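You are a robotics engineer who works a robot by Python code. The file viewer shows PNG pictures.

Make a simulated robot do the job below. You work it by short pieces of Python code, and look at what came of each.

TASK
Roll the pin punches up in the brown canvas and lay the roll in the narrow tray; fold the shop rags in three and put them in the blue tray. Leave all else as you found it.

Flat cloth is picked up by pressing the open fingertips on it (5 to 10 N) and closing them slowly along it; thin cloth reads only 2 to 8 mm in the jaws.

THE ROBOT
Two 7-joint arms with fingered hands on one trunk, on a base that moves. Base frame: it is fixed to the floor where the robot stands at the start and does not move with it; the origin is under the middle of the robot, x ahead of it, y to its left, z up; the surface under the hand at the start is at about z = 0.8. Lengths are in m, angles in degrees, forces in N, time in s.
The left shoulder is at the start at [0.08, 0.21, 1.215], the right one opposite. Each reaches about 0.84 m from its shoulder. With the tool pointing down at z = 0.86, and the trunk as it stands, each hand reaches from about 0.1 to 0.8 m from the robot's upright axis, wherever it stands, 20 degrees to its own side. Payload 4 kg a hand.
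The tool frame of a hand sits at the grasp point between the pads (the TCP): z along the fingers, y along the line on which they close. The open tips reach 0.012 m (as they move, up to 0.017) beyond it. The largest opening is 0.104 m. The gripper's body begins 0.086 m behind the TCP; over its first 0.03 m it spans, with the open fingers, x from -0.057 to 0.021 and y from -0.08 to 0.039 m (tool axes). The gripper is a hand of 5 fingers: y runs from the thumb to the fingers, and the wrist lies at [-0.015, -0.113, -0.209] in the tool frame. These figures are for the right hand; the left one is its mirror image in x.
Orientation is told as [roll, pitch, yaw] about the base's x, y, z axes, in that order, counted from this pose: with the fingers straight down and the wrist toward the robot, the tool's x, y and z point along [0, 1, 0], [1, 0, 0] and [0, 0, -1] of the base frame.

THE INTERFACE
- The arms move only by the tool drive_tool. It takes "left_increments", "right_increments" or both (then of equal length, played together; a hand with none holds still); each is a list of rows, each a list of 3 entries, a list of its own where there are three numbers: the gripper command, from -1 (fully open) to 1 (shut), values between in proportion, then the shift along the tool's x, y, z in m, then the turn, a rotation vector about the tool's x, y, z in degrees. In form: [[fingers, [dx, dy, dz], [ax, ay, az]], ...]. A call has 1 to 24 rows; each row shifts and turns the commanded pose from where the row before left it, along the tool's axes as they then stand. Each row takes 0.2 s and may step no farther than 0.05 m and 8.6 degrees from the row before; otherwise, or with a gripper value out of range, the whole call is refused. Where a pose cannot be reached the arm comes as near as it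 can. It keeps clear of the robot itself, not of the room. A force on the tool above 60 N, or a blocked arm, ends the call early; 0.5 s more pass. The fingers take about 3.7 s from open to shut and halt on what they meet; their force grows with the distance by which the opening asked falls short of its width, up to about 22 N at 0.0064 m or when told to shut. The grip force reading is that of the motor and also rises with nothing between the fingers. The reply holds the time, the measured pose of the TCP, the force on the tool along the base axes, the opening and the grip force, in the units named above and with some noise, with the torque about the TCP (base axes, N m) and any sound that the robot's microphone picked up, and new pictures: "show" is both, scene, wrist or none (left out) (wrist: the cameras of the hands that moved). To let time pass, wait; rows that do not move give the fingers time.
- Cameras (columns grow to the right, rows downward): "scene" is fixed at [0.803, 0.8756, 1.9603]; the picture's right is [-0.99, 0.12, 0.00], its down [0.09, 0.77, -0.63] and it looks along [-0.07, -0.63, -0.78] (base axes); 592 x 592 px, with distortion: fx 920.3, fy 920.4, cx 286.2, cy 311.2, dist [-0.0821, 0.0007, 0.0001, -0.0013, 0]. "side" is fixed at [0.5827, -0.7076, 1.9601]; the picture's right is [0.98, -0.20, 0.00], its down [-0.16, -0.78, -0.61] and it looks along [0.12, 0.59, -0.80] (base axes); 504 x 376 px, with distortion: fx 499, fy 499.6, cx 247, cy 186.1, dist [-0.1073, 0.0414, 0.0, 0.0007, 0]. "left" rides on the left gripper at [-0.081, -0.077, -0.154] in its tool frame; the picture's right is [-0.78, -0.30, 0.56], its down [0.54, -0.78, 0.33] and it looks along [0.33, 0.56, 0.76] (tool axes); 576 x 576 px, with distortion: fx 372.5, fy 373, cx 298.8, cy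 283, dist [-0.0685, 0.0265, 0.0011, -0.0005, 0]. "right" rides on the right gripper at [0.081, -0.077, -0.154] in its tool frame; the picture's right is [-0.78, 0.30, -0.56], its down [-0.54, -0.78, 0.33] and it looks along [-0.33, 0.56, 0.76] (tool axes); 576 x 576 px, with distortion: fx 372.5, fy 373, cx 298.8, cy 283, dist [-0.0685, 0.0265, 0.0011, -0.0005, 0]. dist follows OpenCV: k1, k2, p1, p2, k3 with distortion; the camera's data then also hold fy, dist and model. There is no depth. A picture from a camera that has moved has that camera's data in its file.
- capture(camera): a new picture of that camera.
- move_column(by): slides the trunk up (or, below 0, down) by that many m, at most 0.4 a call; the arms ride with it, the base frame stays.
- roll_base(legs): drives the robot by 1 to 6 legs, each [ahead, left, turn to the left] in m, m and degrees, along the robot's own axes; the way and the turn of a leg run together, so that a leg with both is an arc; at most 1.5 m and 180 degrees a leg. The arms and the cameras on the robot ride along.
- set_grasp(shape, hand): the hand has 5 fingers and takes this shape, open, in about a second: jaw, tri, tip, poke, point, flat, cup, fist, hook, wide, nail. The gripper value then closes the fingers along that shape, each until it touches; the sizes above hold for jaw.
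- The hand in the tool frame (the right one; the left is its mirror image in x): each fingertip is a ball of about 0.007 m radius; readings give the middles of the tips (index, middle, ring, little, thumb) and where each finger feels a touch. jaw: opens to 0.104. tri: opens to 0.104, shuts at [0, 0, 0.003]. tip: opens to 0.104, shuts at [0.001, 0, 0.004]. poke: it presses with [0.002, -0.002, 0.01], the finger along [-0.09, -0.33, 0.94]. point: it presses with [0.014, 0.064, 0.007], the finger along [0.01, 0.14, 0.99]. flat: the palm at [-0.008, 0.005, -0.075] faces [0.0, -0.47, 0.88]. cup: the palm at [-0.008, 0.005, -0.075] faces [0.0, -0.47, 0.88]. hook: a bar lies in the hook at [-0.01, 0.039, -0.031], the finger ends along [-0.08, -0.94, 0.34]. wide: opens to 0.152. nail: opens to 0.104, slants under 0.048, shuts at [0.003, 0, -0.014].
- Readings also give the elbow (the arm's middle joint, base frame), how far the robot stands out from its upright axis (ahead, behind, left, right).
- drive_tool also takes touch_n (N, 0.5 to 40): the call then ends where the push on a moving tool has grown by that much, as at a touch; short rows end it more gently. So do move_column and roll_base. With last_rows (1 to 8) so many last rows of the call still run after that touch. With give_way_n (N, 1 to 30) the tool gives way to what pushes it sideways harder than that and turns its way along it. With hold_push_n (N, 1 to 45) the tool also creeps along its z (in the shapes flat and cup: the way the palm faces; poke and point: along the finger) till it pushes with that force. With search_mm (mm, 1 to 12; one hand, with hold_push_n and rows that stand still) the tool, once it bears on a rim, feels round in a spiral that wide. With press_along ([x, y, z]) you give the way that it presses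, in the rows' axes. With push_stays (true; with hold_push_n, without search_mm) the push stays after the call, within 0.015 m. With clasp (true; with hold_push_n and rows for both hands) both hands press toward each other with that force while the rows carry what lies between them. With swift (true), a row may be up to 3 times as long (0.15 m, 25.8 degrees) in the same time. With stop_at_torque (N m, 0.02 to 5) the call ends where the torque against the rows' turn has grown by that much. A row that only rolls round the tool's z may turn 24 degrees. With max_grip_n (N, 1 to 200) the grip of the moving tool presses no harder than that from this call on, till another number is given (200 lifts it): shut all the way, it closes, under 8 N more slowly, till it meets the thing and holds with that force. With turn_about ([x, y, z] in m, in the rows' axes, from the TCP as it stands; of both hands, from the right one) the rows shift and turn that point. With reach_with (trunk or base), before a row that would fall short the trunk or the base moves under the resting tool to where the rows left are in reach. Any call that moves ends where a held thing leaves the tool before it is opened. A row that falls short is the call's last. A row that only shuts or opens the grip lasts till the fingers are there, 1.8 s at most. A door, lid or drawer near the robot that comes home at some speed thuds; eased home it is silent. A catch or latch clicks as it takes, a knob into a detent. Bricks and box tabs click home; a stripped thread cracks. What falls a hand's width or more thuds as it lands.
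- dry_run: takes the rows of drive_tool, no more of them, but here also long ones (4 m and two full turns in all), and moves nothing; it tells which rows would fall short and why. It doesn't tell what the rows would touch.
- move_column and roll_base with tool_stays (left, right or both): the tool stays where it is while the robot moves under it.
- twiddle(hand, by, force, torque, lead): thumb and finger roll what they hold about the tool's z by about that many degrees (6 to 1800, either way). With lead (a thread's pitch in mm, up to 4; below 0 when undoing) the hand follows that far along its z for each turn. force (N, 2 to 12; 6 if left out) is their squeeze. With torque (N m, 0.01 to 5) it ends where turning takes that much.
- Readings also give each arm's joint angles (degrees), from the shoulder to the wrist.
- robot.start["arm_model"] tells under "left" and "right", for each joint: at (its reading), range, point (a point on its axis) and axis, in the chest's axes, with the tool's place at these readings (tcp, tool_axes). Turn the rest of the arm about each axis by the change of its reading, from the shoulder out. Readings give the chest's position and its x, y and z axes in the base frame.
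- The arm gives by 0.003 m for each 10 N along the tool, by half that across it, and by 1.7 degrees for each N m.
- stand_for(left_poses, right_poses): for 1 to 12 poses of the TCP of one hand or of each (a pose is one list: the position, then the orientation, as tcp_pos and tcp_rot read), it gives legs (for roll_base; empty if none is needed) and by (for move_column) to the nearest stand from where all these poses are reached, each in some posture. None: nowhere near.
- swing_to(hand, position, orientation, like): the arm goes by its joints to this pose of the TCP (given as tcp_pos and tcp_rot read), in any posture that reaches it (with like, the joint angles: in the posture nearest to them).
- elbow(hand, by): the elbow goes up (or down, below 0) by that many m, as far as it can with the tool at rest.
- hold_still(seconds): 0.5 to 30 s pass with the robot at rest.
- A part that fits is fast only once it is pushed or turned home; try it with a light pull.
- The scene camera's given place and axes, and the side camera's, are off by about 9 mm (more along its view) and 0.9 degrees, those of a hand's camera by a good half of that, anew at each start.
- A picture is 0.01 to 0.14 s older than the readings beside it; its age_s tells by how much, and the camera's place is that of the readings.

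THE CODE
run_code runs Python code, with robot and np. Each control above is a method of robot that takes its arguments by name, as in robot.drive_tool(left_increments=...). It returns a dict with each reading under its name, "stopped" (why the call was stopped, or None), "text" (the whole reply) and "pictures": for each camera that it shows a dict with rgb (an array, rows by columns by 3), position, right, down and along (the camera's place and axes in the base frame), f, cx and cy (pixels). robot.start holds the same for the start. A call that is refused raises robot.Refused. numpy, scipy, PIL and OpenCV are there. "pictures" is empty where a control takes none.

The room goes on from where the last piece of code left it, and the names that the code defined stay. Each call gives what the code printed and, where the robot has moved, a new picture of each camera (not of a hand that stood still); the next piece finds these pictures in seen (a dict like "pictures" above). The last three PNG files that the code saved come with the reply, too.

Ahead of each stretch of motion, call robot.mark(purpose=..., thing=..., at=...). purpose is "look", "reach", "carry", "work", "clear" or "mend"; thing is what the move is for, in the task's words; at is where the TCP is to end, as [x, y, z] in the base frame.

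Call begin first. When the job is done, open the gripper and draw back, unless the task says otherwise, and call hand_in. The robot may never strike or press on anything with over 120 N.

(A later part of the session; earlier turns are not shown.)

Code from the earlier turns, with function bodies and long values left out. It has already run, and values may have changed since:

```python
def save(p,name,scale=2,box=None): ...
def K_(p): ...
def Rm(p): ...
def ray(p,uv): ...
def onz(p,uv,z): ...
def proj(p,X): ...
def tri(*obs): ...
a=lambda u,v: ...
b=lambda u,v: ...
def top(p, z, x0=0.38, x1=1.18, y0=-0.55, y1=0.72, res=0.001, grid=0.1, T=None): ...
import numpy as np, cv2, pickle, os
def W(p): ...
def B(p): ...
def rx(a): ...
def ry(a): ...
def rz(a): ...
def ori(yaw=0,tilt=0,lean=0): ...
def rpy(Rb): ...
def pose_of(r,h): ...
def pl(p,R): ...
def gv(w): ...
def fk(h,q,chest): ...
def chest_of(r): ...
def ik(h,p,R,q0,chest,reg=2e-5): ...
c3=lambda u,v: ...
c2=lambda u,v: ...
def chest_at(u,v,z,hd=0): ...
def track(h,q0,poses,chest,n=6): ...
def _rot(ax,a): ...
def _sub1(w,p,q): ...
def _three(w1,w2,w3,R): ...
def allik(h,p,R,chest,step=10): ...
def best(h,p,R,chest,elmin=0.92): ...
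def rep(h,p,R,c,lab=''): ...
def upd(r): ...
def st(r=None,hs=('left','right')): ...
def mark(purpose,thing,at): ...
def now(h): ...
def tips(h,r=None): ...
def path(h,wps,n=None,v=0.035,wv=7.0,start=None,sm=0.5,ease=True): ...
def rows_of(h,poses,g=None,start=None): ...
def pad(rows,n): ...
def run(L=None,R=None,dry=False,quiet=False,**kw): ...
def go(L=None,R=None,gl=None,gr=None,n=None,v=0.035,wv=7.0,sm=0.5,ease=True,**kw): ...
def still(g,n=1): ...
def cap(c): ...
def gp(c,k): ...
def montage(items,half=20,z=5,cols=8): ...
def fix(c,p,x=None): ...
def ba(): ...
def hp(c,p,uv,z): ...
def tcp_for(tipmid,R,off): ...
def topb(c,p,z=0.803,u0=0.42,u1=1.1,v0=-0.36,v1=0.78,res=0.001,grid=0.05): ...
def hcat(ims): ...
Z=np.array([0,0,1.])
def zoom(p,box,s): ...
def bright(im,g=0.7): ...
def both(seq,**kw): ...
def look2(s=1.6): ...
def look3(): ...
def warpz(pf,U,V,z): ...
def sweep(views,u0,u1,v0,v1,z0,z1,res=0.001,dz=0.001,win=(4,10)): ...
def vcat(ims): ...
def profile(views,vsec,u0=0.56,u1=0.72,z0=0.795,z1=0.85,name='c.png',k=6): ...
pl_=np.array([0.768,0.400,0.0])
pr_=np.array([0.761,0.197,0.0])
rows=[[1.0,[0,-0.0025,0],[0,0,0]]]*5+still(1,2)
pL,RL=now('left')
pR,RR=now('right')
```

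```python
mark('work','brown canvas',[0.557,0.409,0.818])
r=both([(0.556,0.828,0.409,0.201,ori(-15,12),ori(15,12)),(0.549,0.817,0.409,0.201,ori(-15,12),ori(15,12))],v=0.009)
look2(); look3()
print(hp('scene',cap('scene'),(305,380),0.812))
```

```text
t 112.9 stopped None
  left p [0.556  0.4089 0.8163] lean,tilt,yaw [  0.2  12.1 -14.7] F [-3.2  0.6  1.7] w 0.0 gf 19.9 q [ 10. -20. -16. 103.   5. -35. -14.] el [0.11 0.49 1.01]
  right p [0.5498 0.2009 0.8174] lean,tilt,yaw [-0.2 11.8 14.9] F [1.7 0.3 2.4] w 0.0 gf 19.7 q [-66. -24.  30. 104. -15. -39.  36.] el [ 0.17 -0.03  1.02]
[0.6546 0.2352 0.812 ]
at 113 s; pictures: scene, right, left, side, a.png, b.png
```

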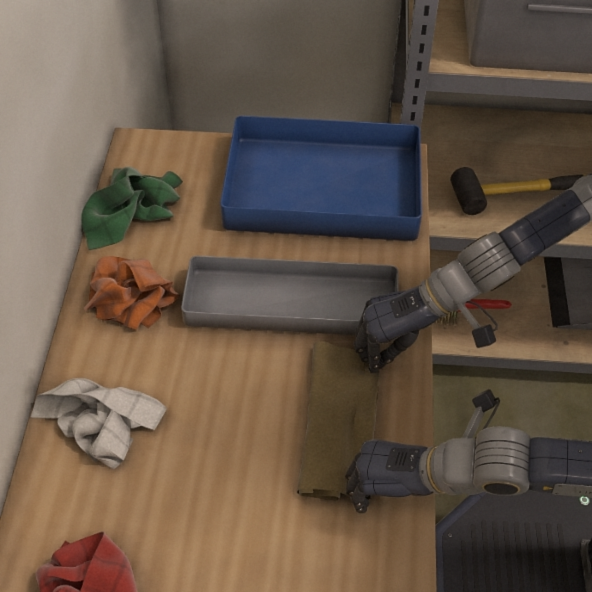

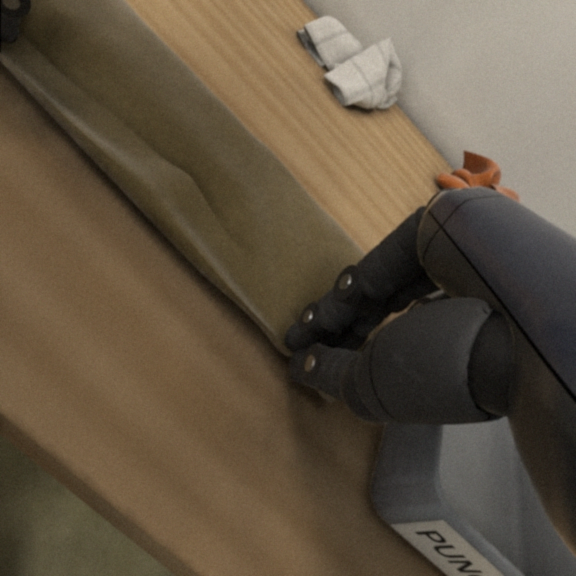

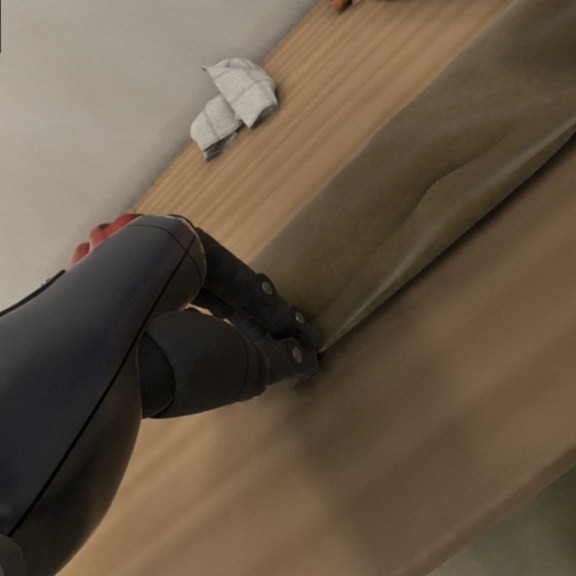

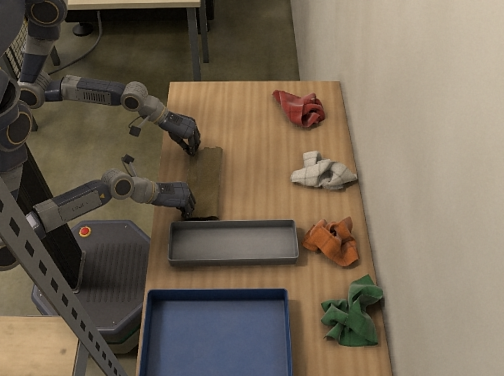

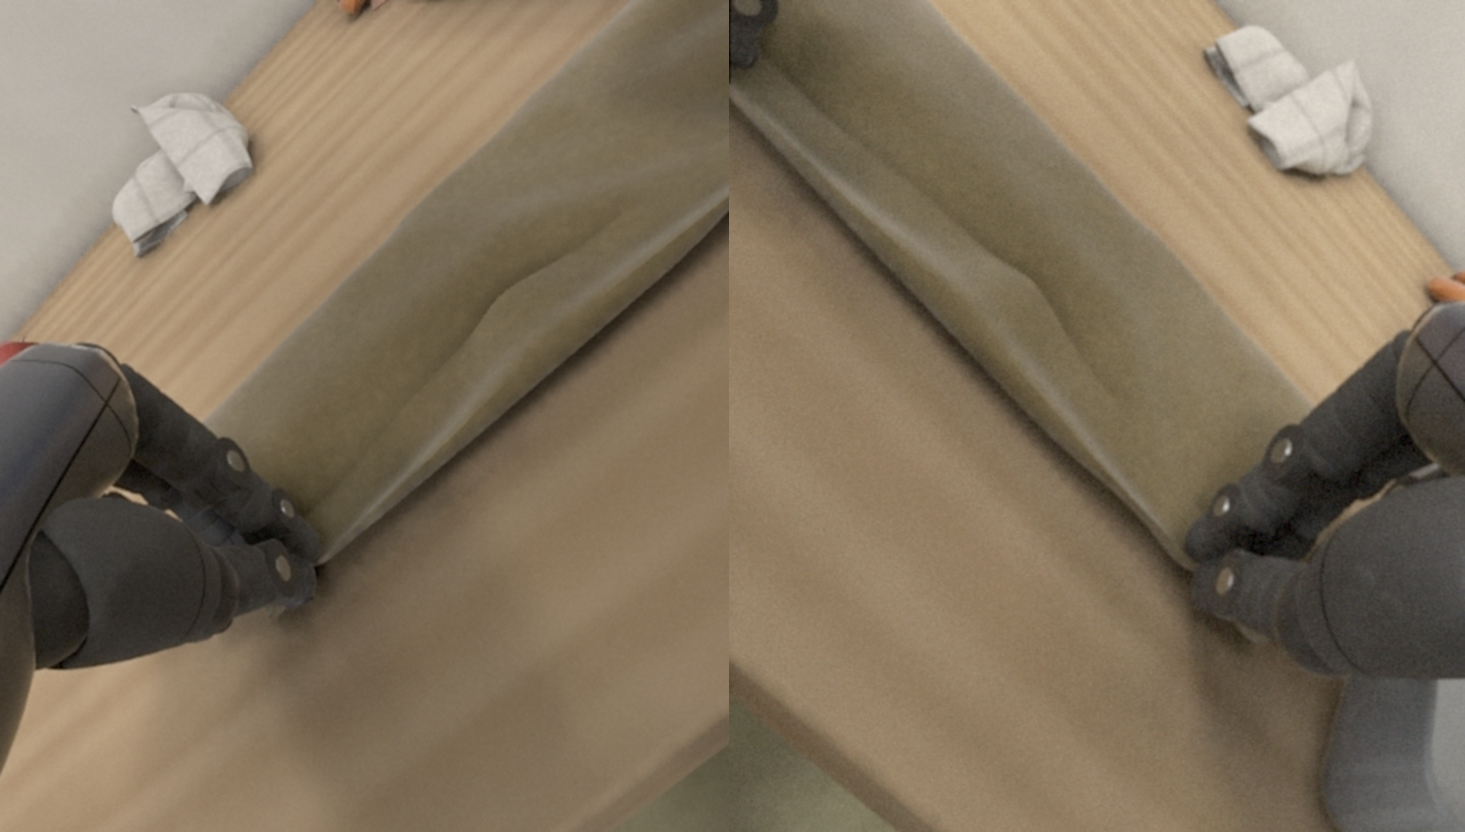

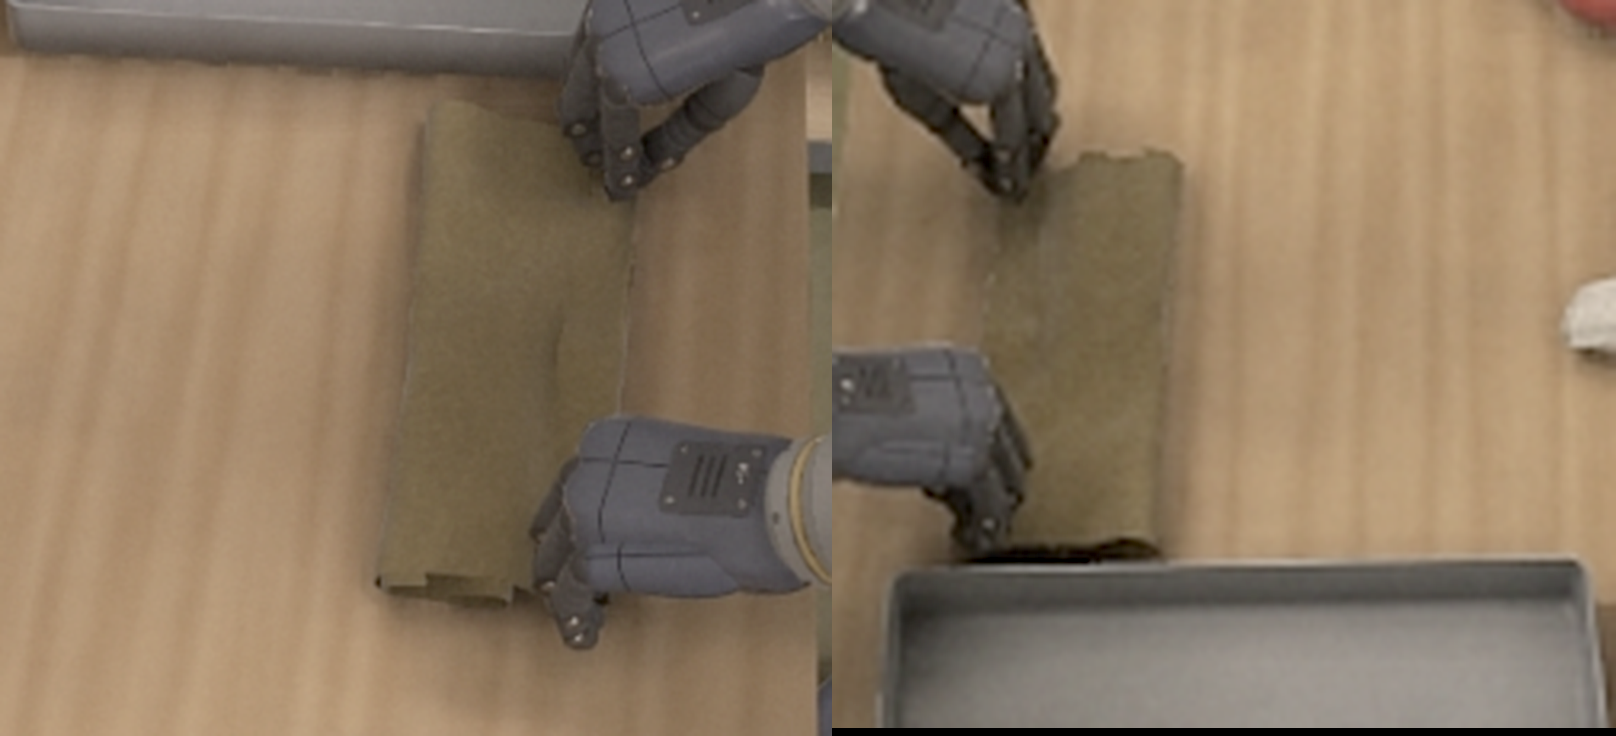

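```python
mark('mend','brown canvas',[0.697,0.406,0.893])
r=both([(0.575,0.855,0.409,0.201,ori(-15,8),ori(15,8)),(0.635,0.888,0.408,0.199,ori(-15,4),ori(15,4)),(0.690,0.893,0.406,0.197,ori(-15,0),ori(15,0))],v=0.02)
look2(); look3()
```

```text
t 115.4 stopped None
  left p [0.6973 0.4056 0.8936] lean,tilt,yaw [ -0.5   0.1 -15.2] F [-3.1 -1.8  0.7] w 0.0 gf 20.3 q [  7.  21. -21.  87.   8. -70.  -0.] el [0.32 0.53 1.  ]
  right p [0.6899 0.1968 0.8931] lean,tilt,yaw [ 0.2  0.4 15. ] F [1.5 5.  0.2] w 0.0 gf 20.2 q [-52.  27.  58.  89.  -8. -69. -24.] el [0.3  0.2  1.01]
at 116 s; pictures: scene, right, left, side, a.png, b.png
```

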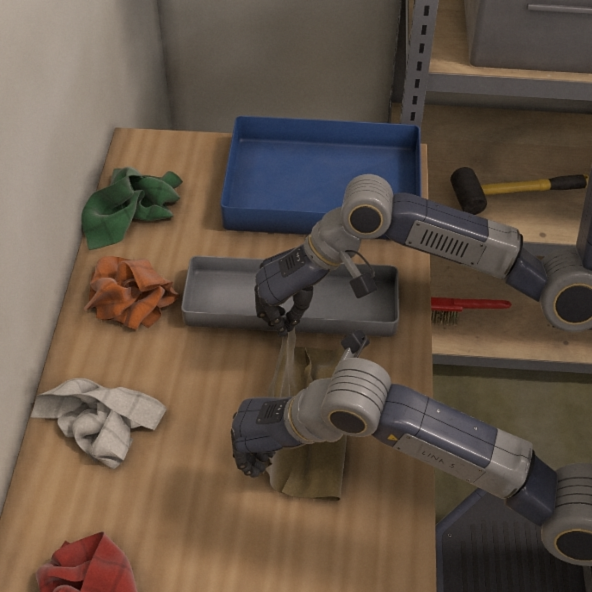

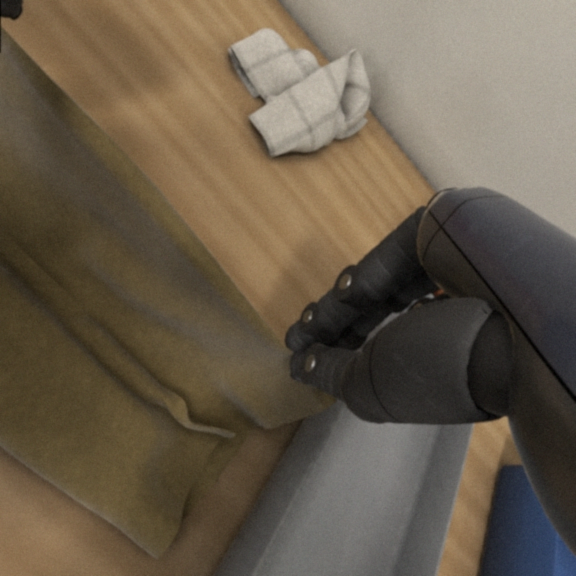

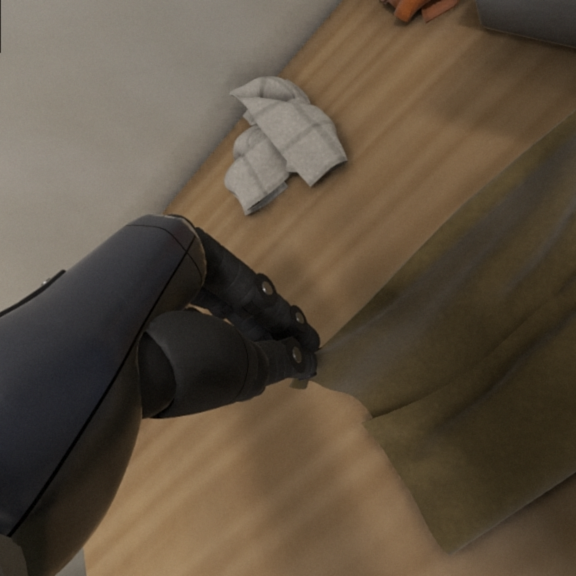

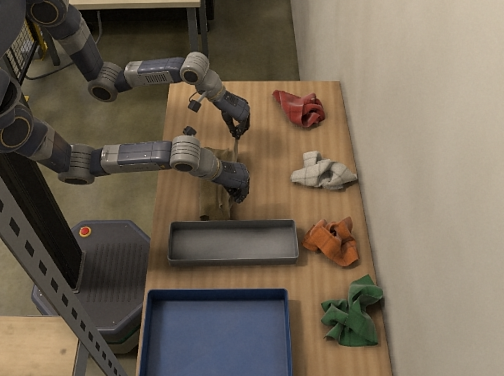

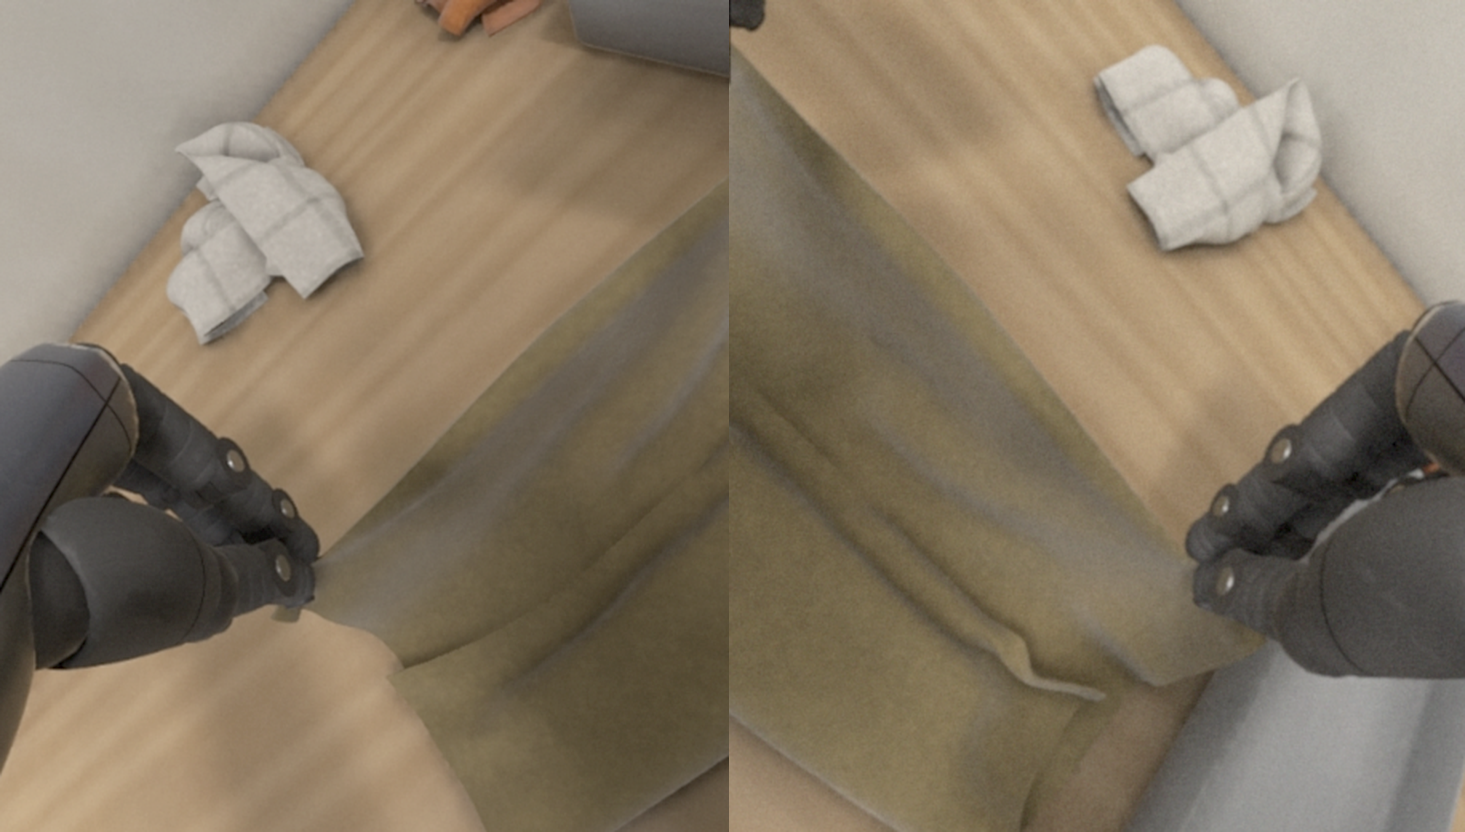

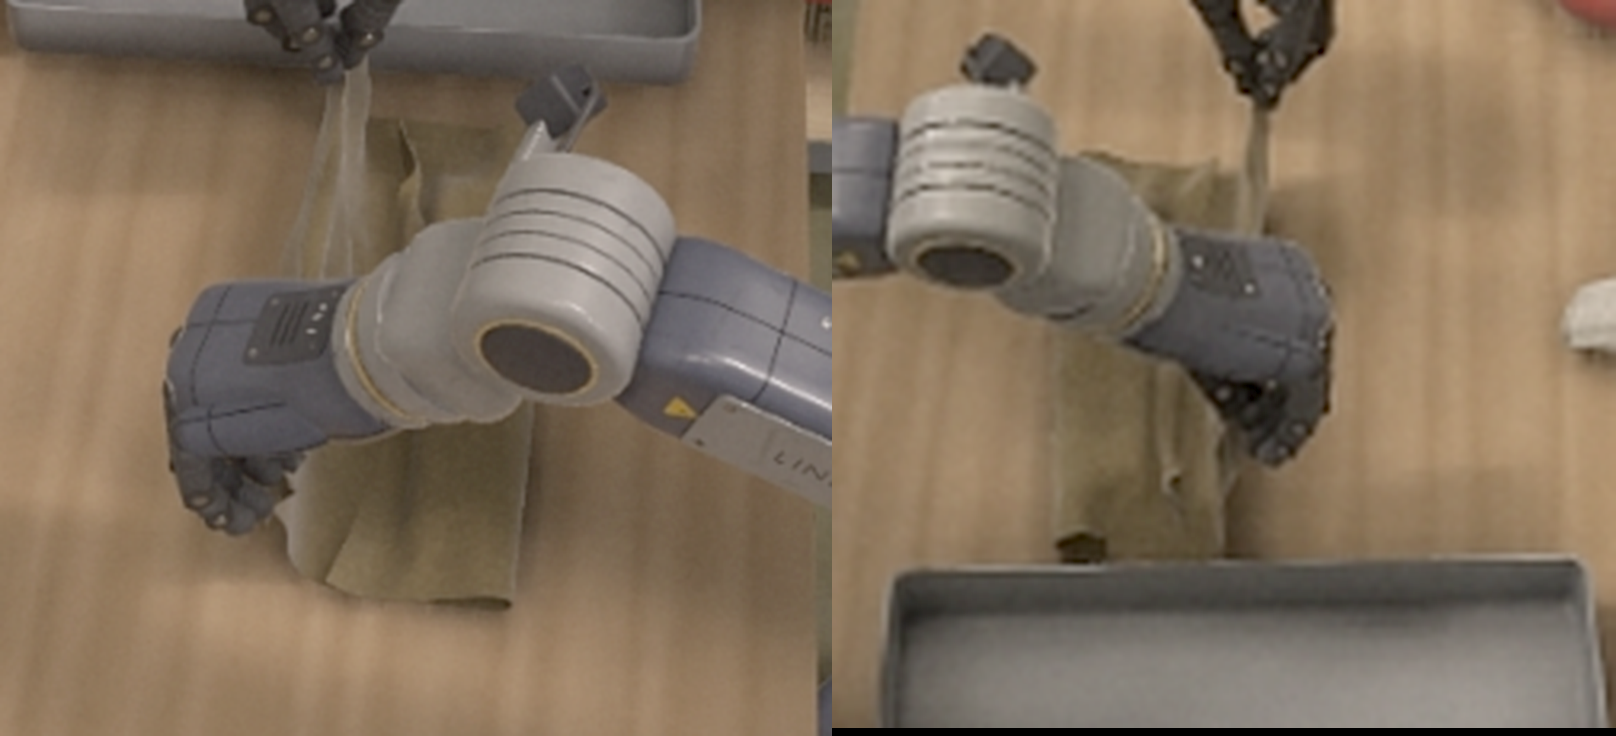

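```python
mark('mend','brown canvas',[0.672,0.406,0.94])
r=both([(0.675,0.922,0.406,0.197,None,None),(0.665,0.940,0.406,0.197,None,None)],v=0.009)
look2(); look3()
```

```text
t 117.4 stopped None
  left p [0.6721 0.4068 0.9394] lean,tilt,yaw [ -0.4   0.2 -15.1] F [-2.3 -1.4 -0.1] w 0.0 gf 20.0 q [  7.  20. -20.  98.   8. -79.   1.] el [0.31 0.53 1.  ]
  right p [0.6652 0.1978 0.9405] lean,tilt,yaw [ 0.2  0.5 14.9] F [ 1.9  2.2 -1.9] w 0.0 gf 19.7 q [-55.  28.  58. 100. -10. -78. -23.] el [0.29 0.21 1.01]
at 117 s; pictures: scene, right, left, side, a.png, b.png
```

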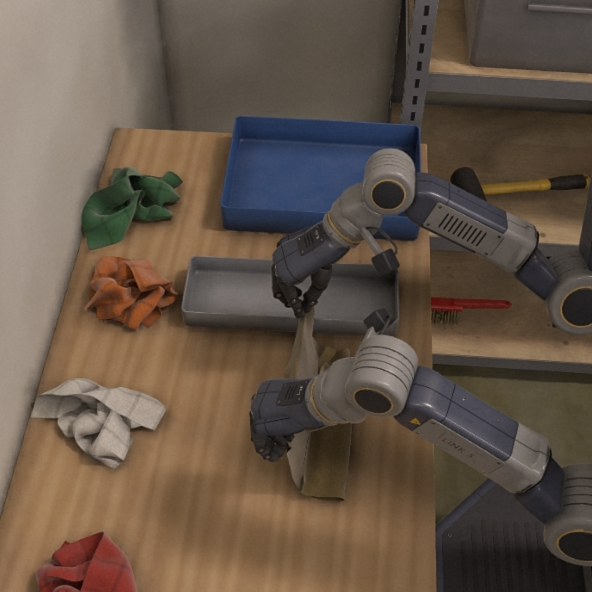

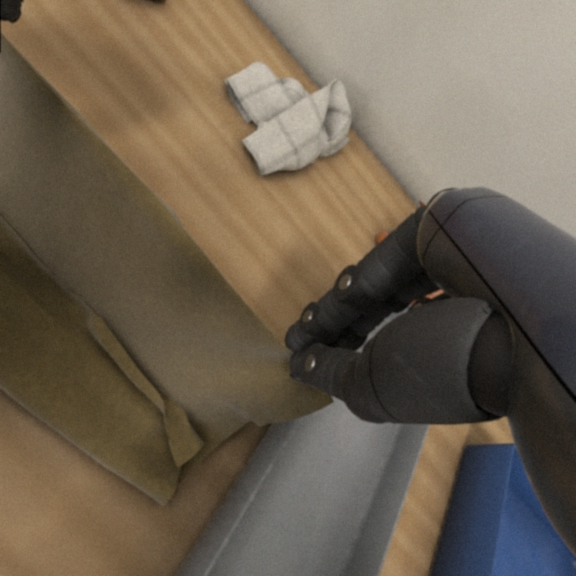

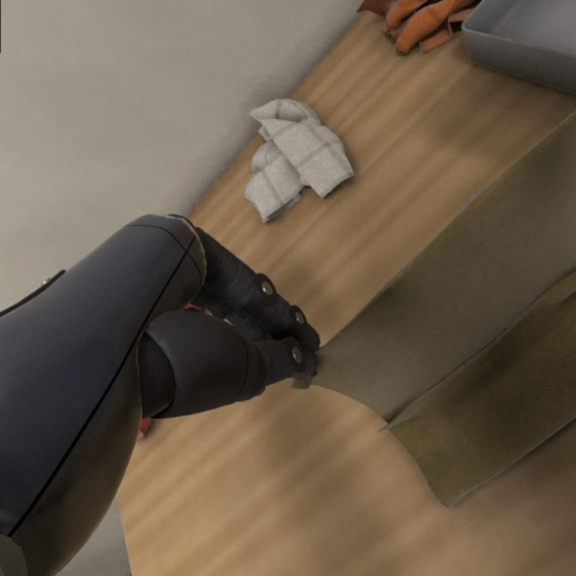

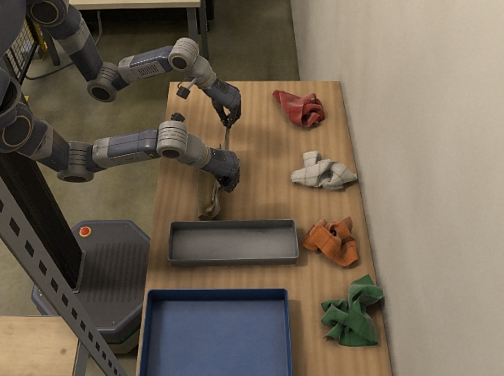

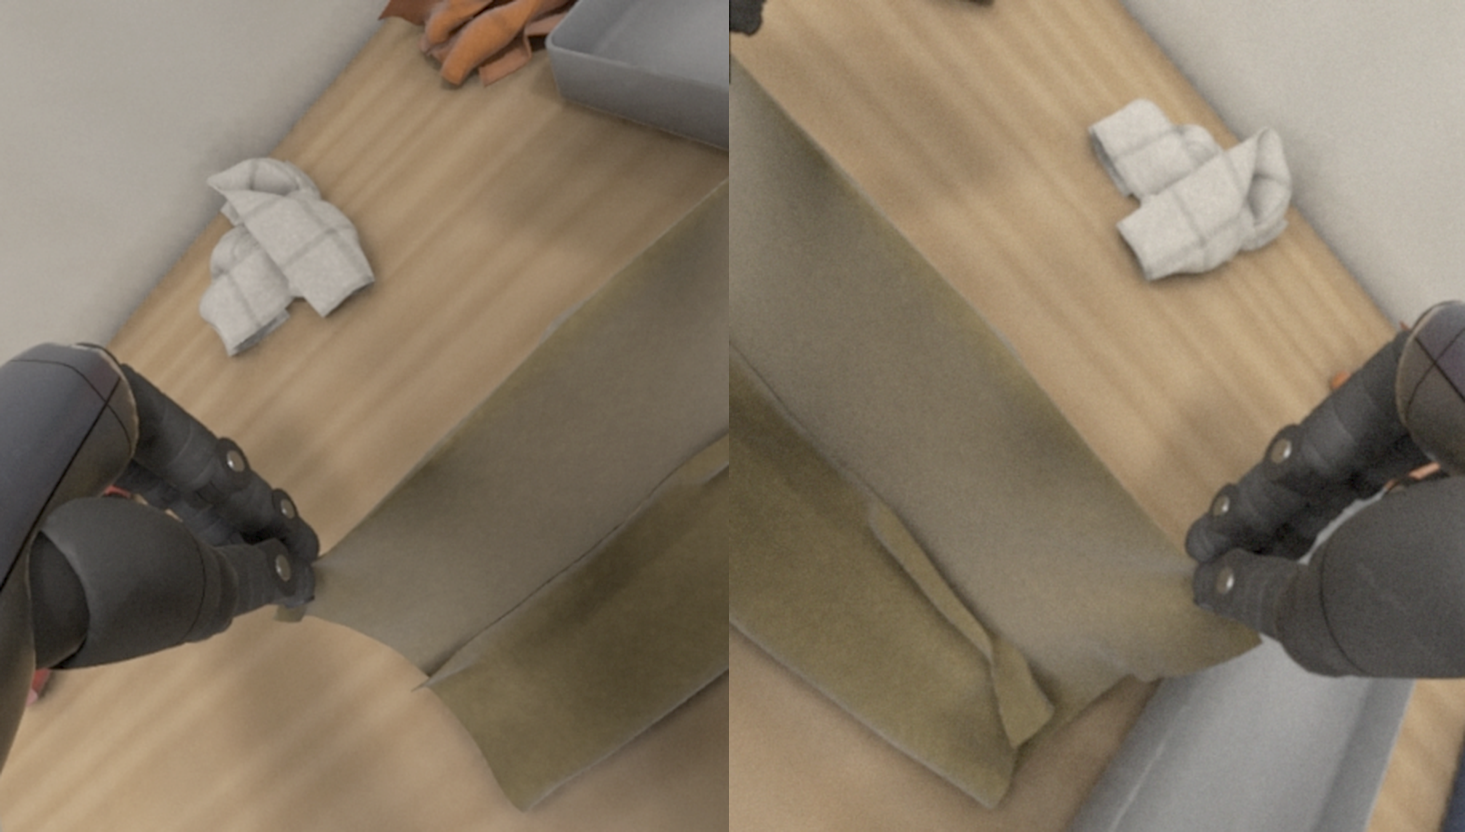

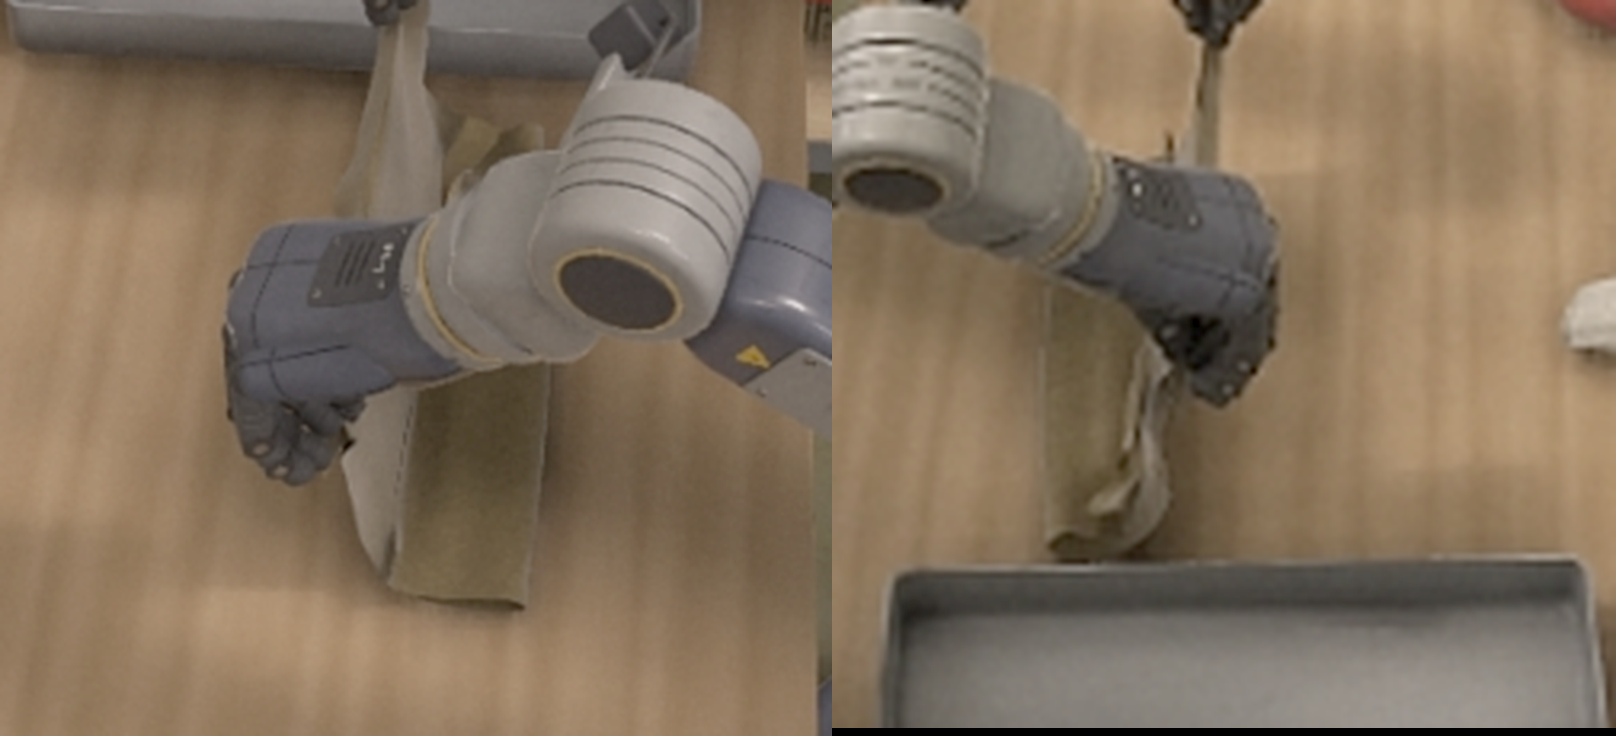

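```python
r=both([(0.655,0.962,0.406,0.197,None,None)],v=0.008)
look2(); look3()
profile([('left',cap('left')),('right',cap('right'))],[0.27,0.305,0.34],0.54,0.70,0.795,0.87,k=5)
```

```text
t 118.7 stopped None
  left p [0.662  0.4052 0.9617] lean,tilt,yaw [ -0.4   0.2 -15.1] F [-0.2 -0.9 -1. ] w 0.0 gf 20.0 q [  6.  21. -20. 102.   8. -84.   2.] el [0.32 0.53 1.  ]
  right p [0.6554 0.1964 0.962 ] lean,tilt,yaw [ 0.3  0.5 14.9] F [ 1.7  1.9 -1.2] w 0.0 gf 20.0 q [-55.  29.  57. 104. -11. -83. -23.] el [0.29 0.21 1.02]
at 119 s; pictures: scene, right, left, side, a.png, b.png, c.png
```

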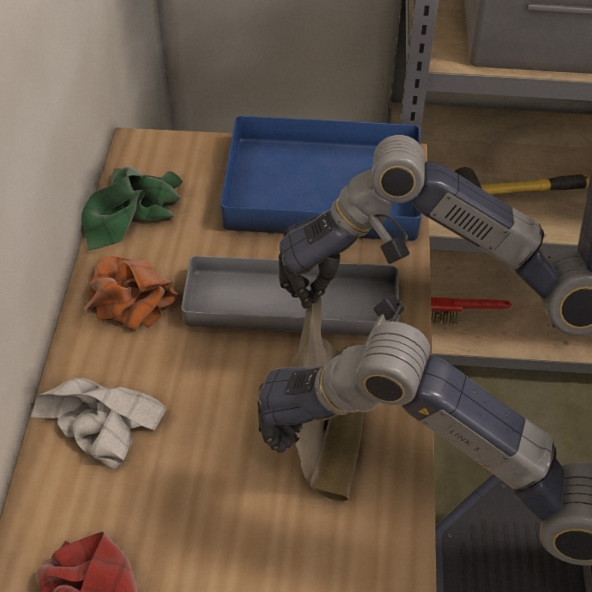

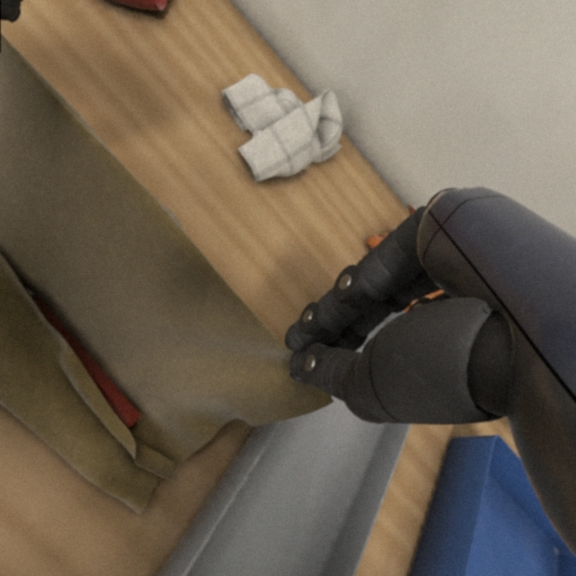

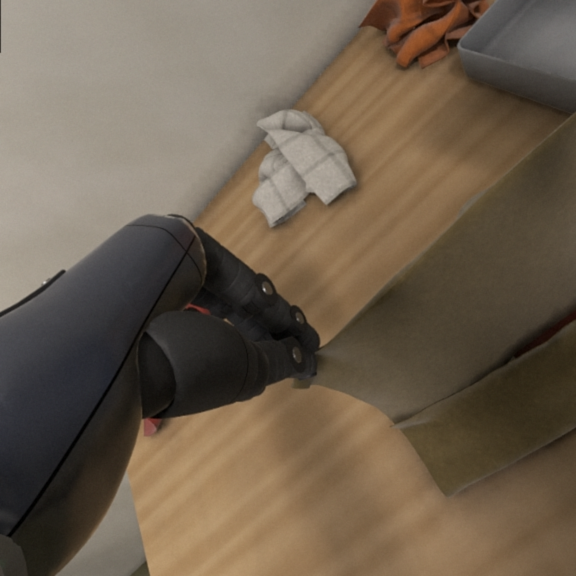

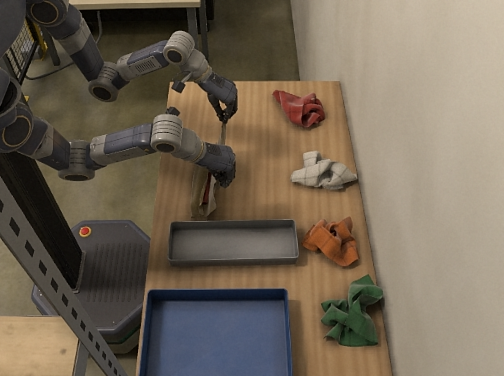

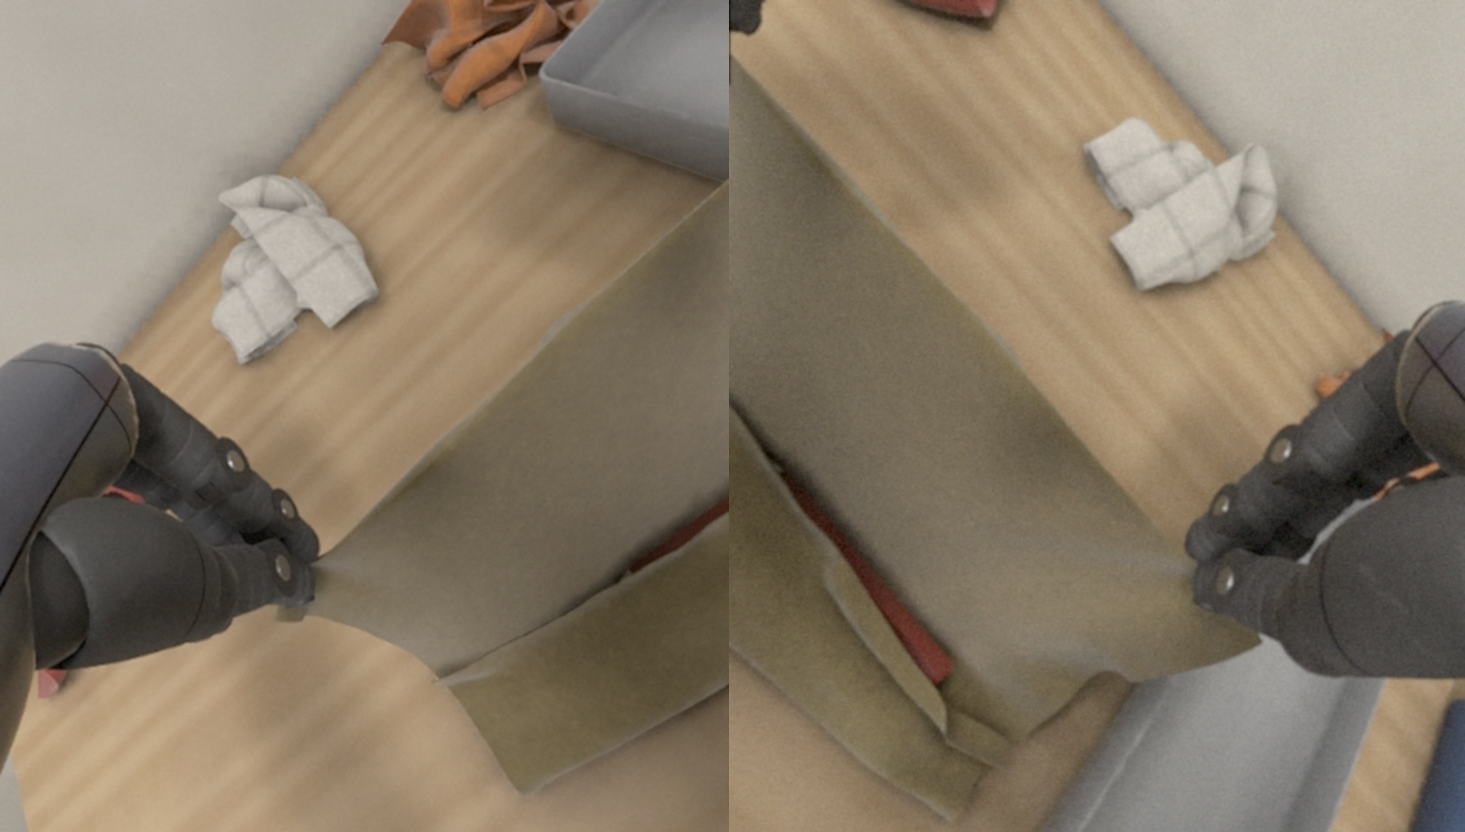

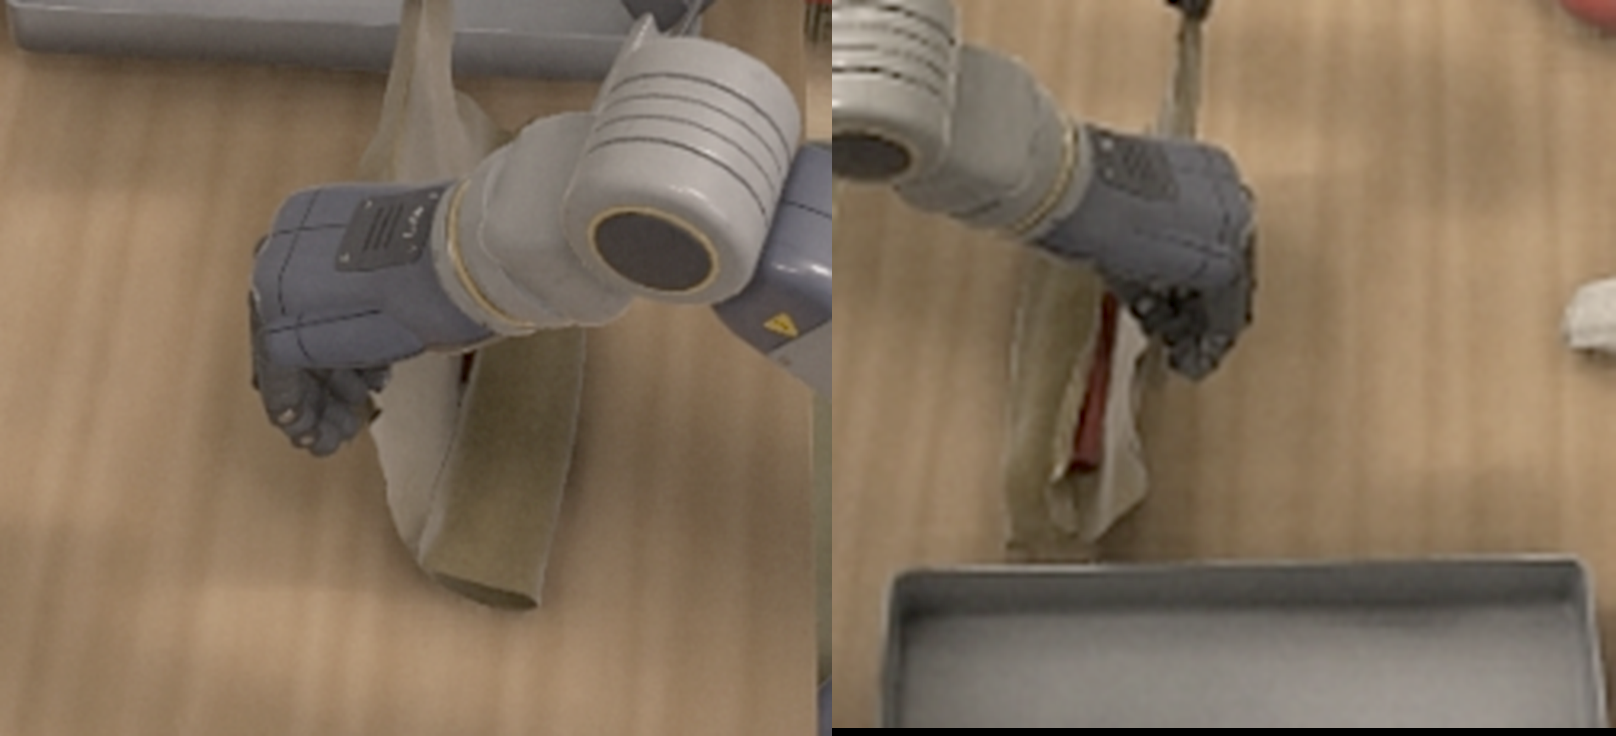

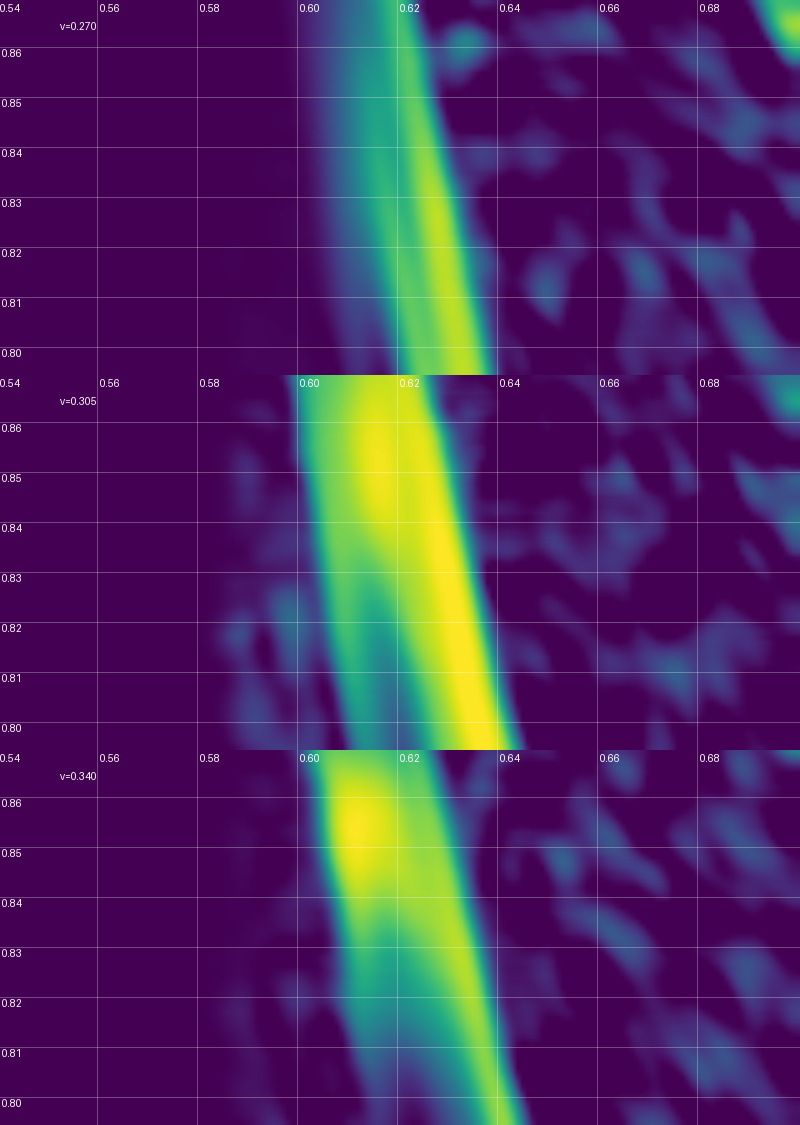

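```python
mark('work','brown canvas',[0.487,0.41,0.842])
seq=[(0.61,0.955,0.406,0.197,ori(-15,3),ori(15,3)),(0.545,0.937,0.408,0.199,ori(-15,6),ori(15,6)),(0.497,0.888,0.410,0.201,ori(-15,8),ori(15,8)),(0.480,0.842,0.411,0.202,ori(-15,8),ori(15,8))]
r=both(seq,v=0.02)
look2(); look3()
```

```text
t 122.1 stopped None
  left p [0.4867 0.4122 0.8425] lean,tilt,yaw [  0.3   8.  -15. ] F [0.2 0.3 1.2] w 0.0 gf 3.7 q [  7. -32. -15. 116.   2. -40. -14.] el [0.05 0.49 1.04]
  right p [0.4794 0.2006 0.8426] lean,tilt,yaw [-0.2  7.6 14.8] F [1.7 1.6 2.4] w 0.0 gf 20.1 q [-70. -35.  22. 116. -21. -50.  50.] el [ 0.16 -0.09  1.05]
at 123 s; pictures: scene, right, left, side, a.png, b.png
```

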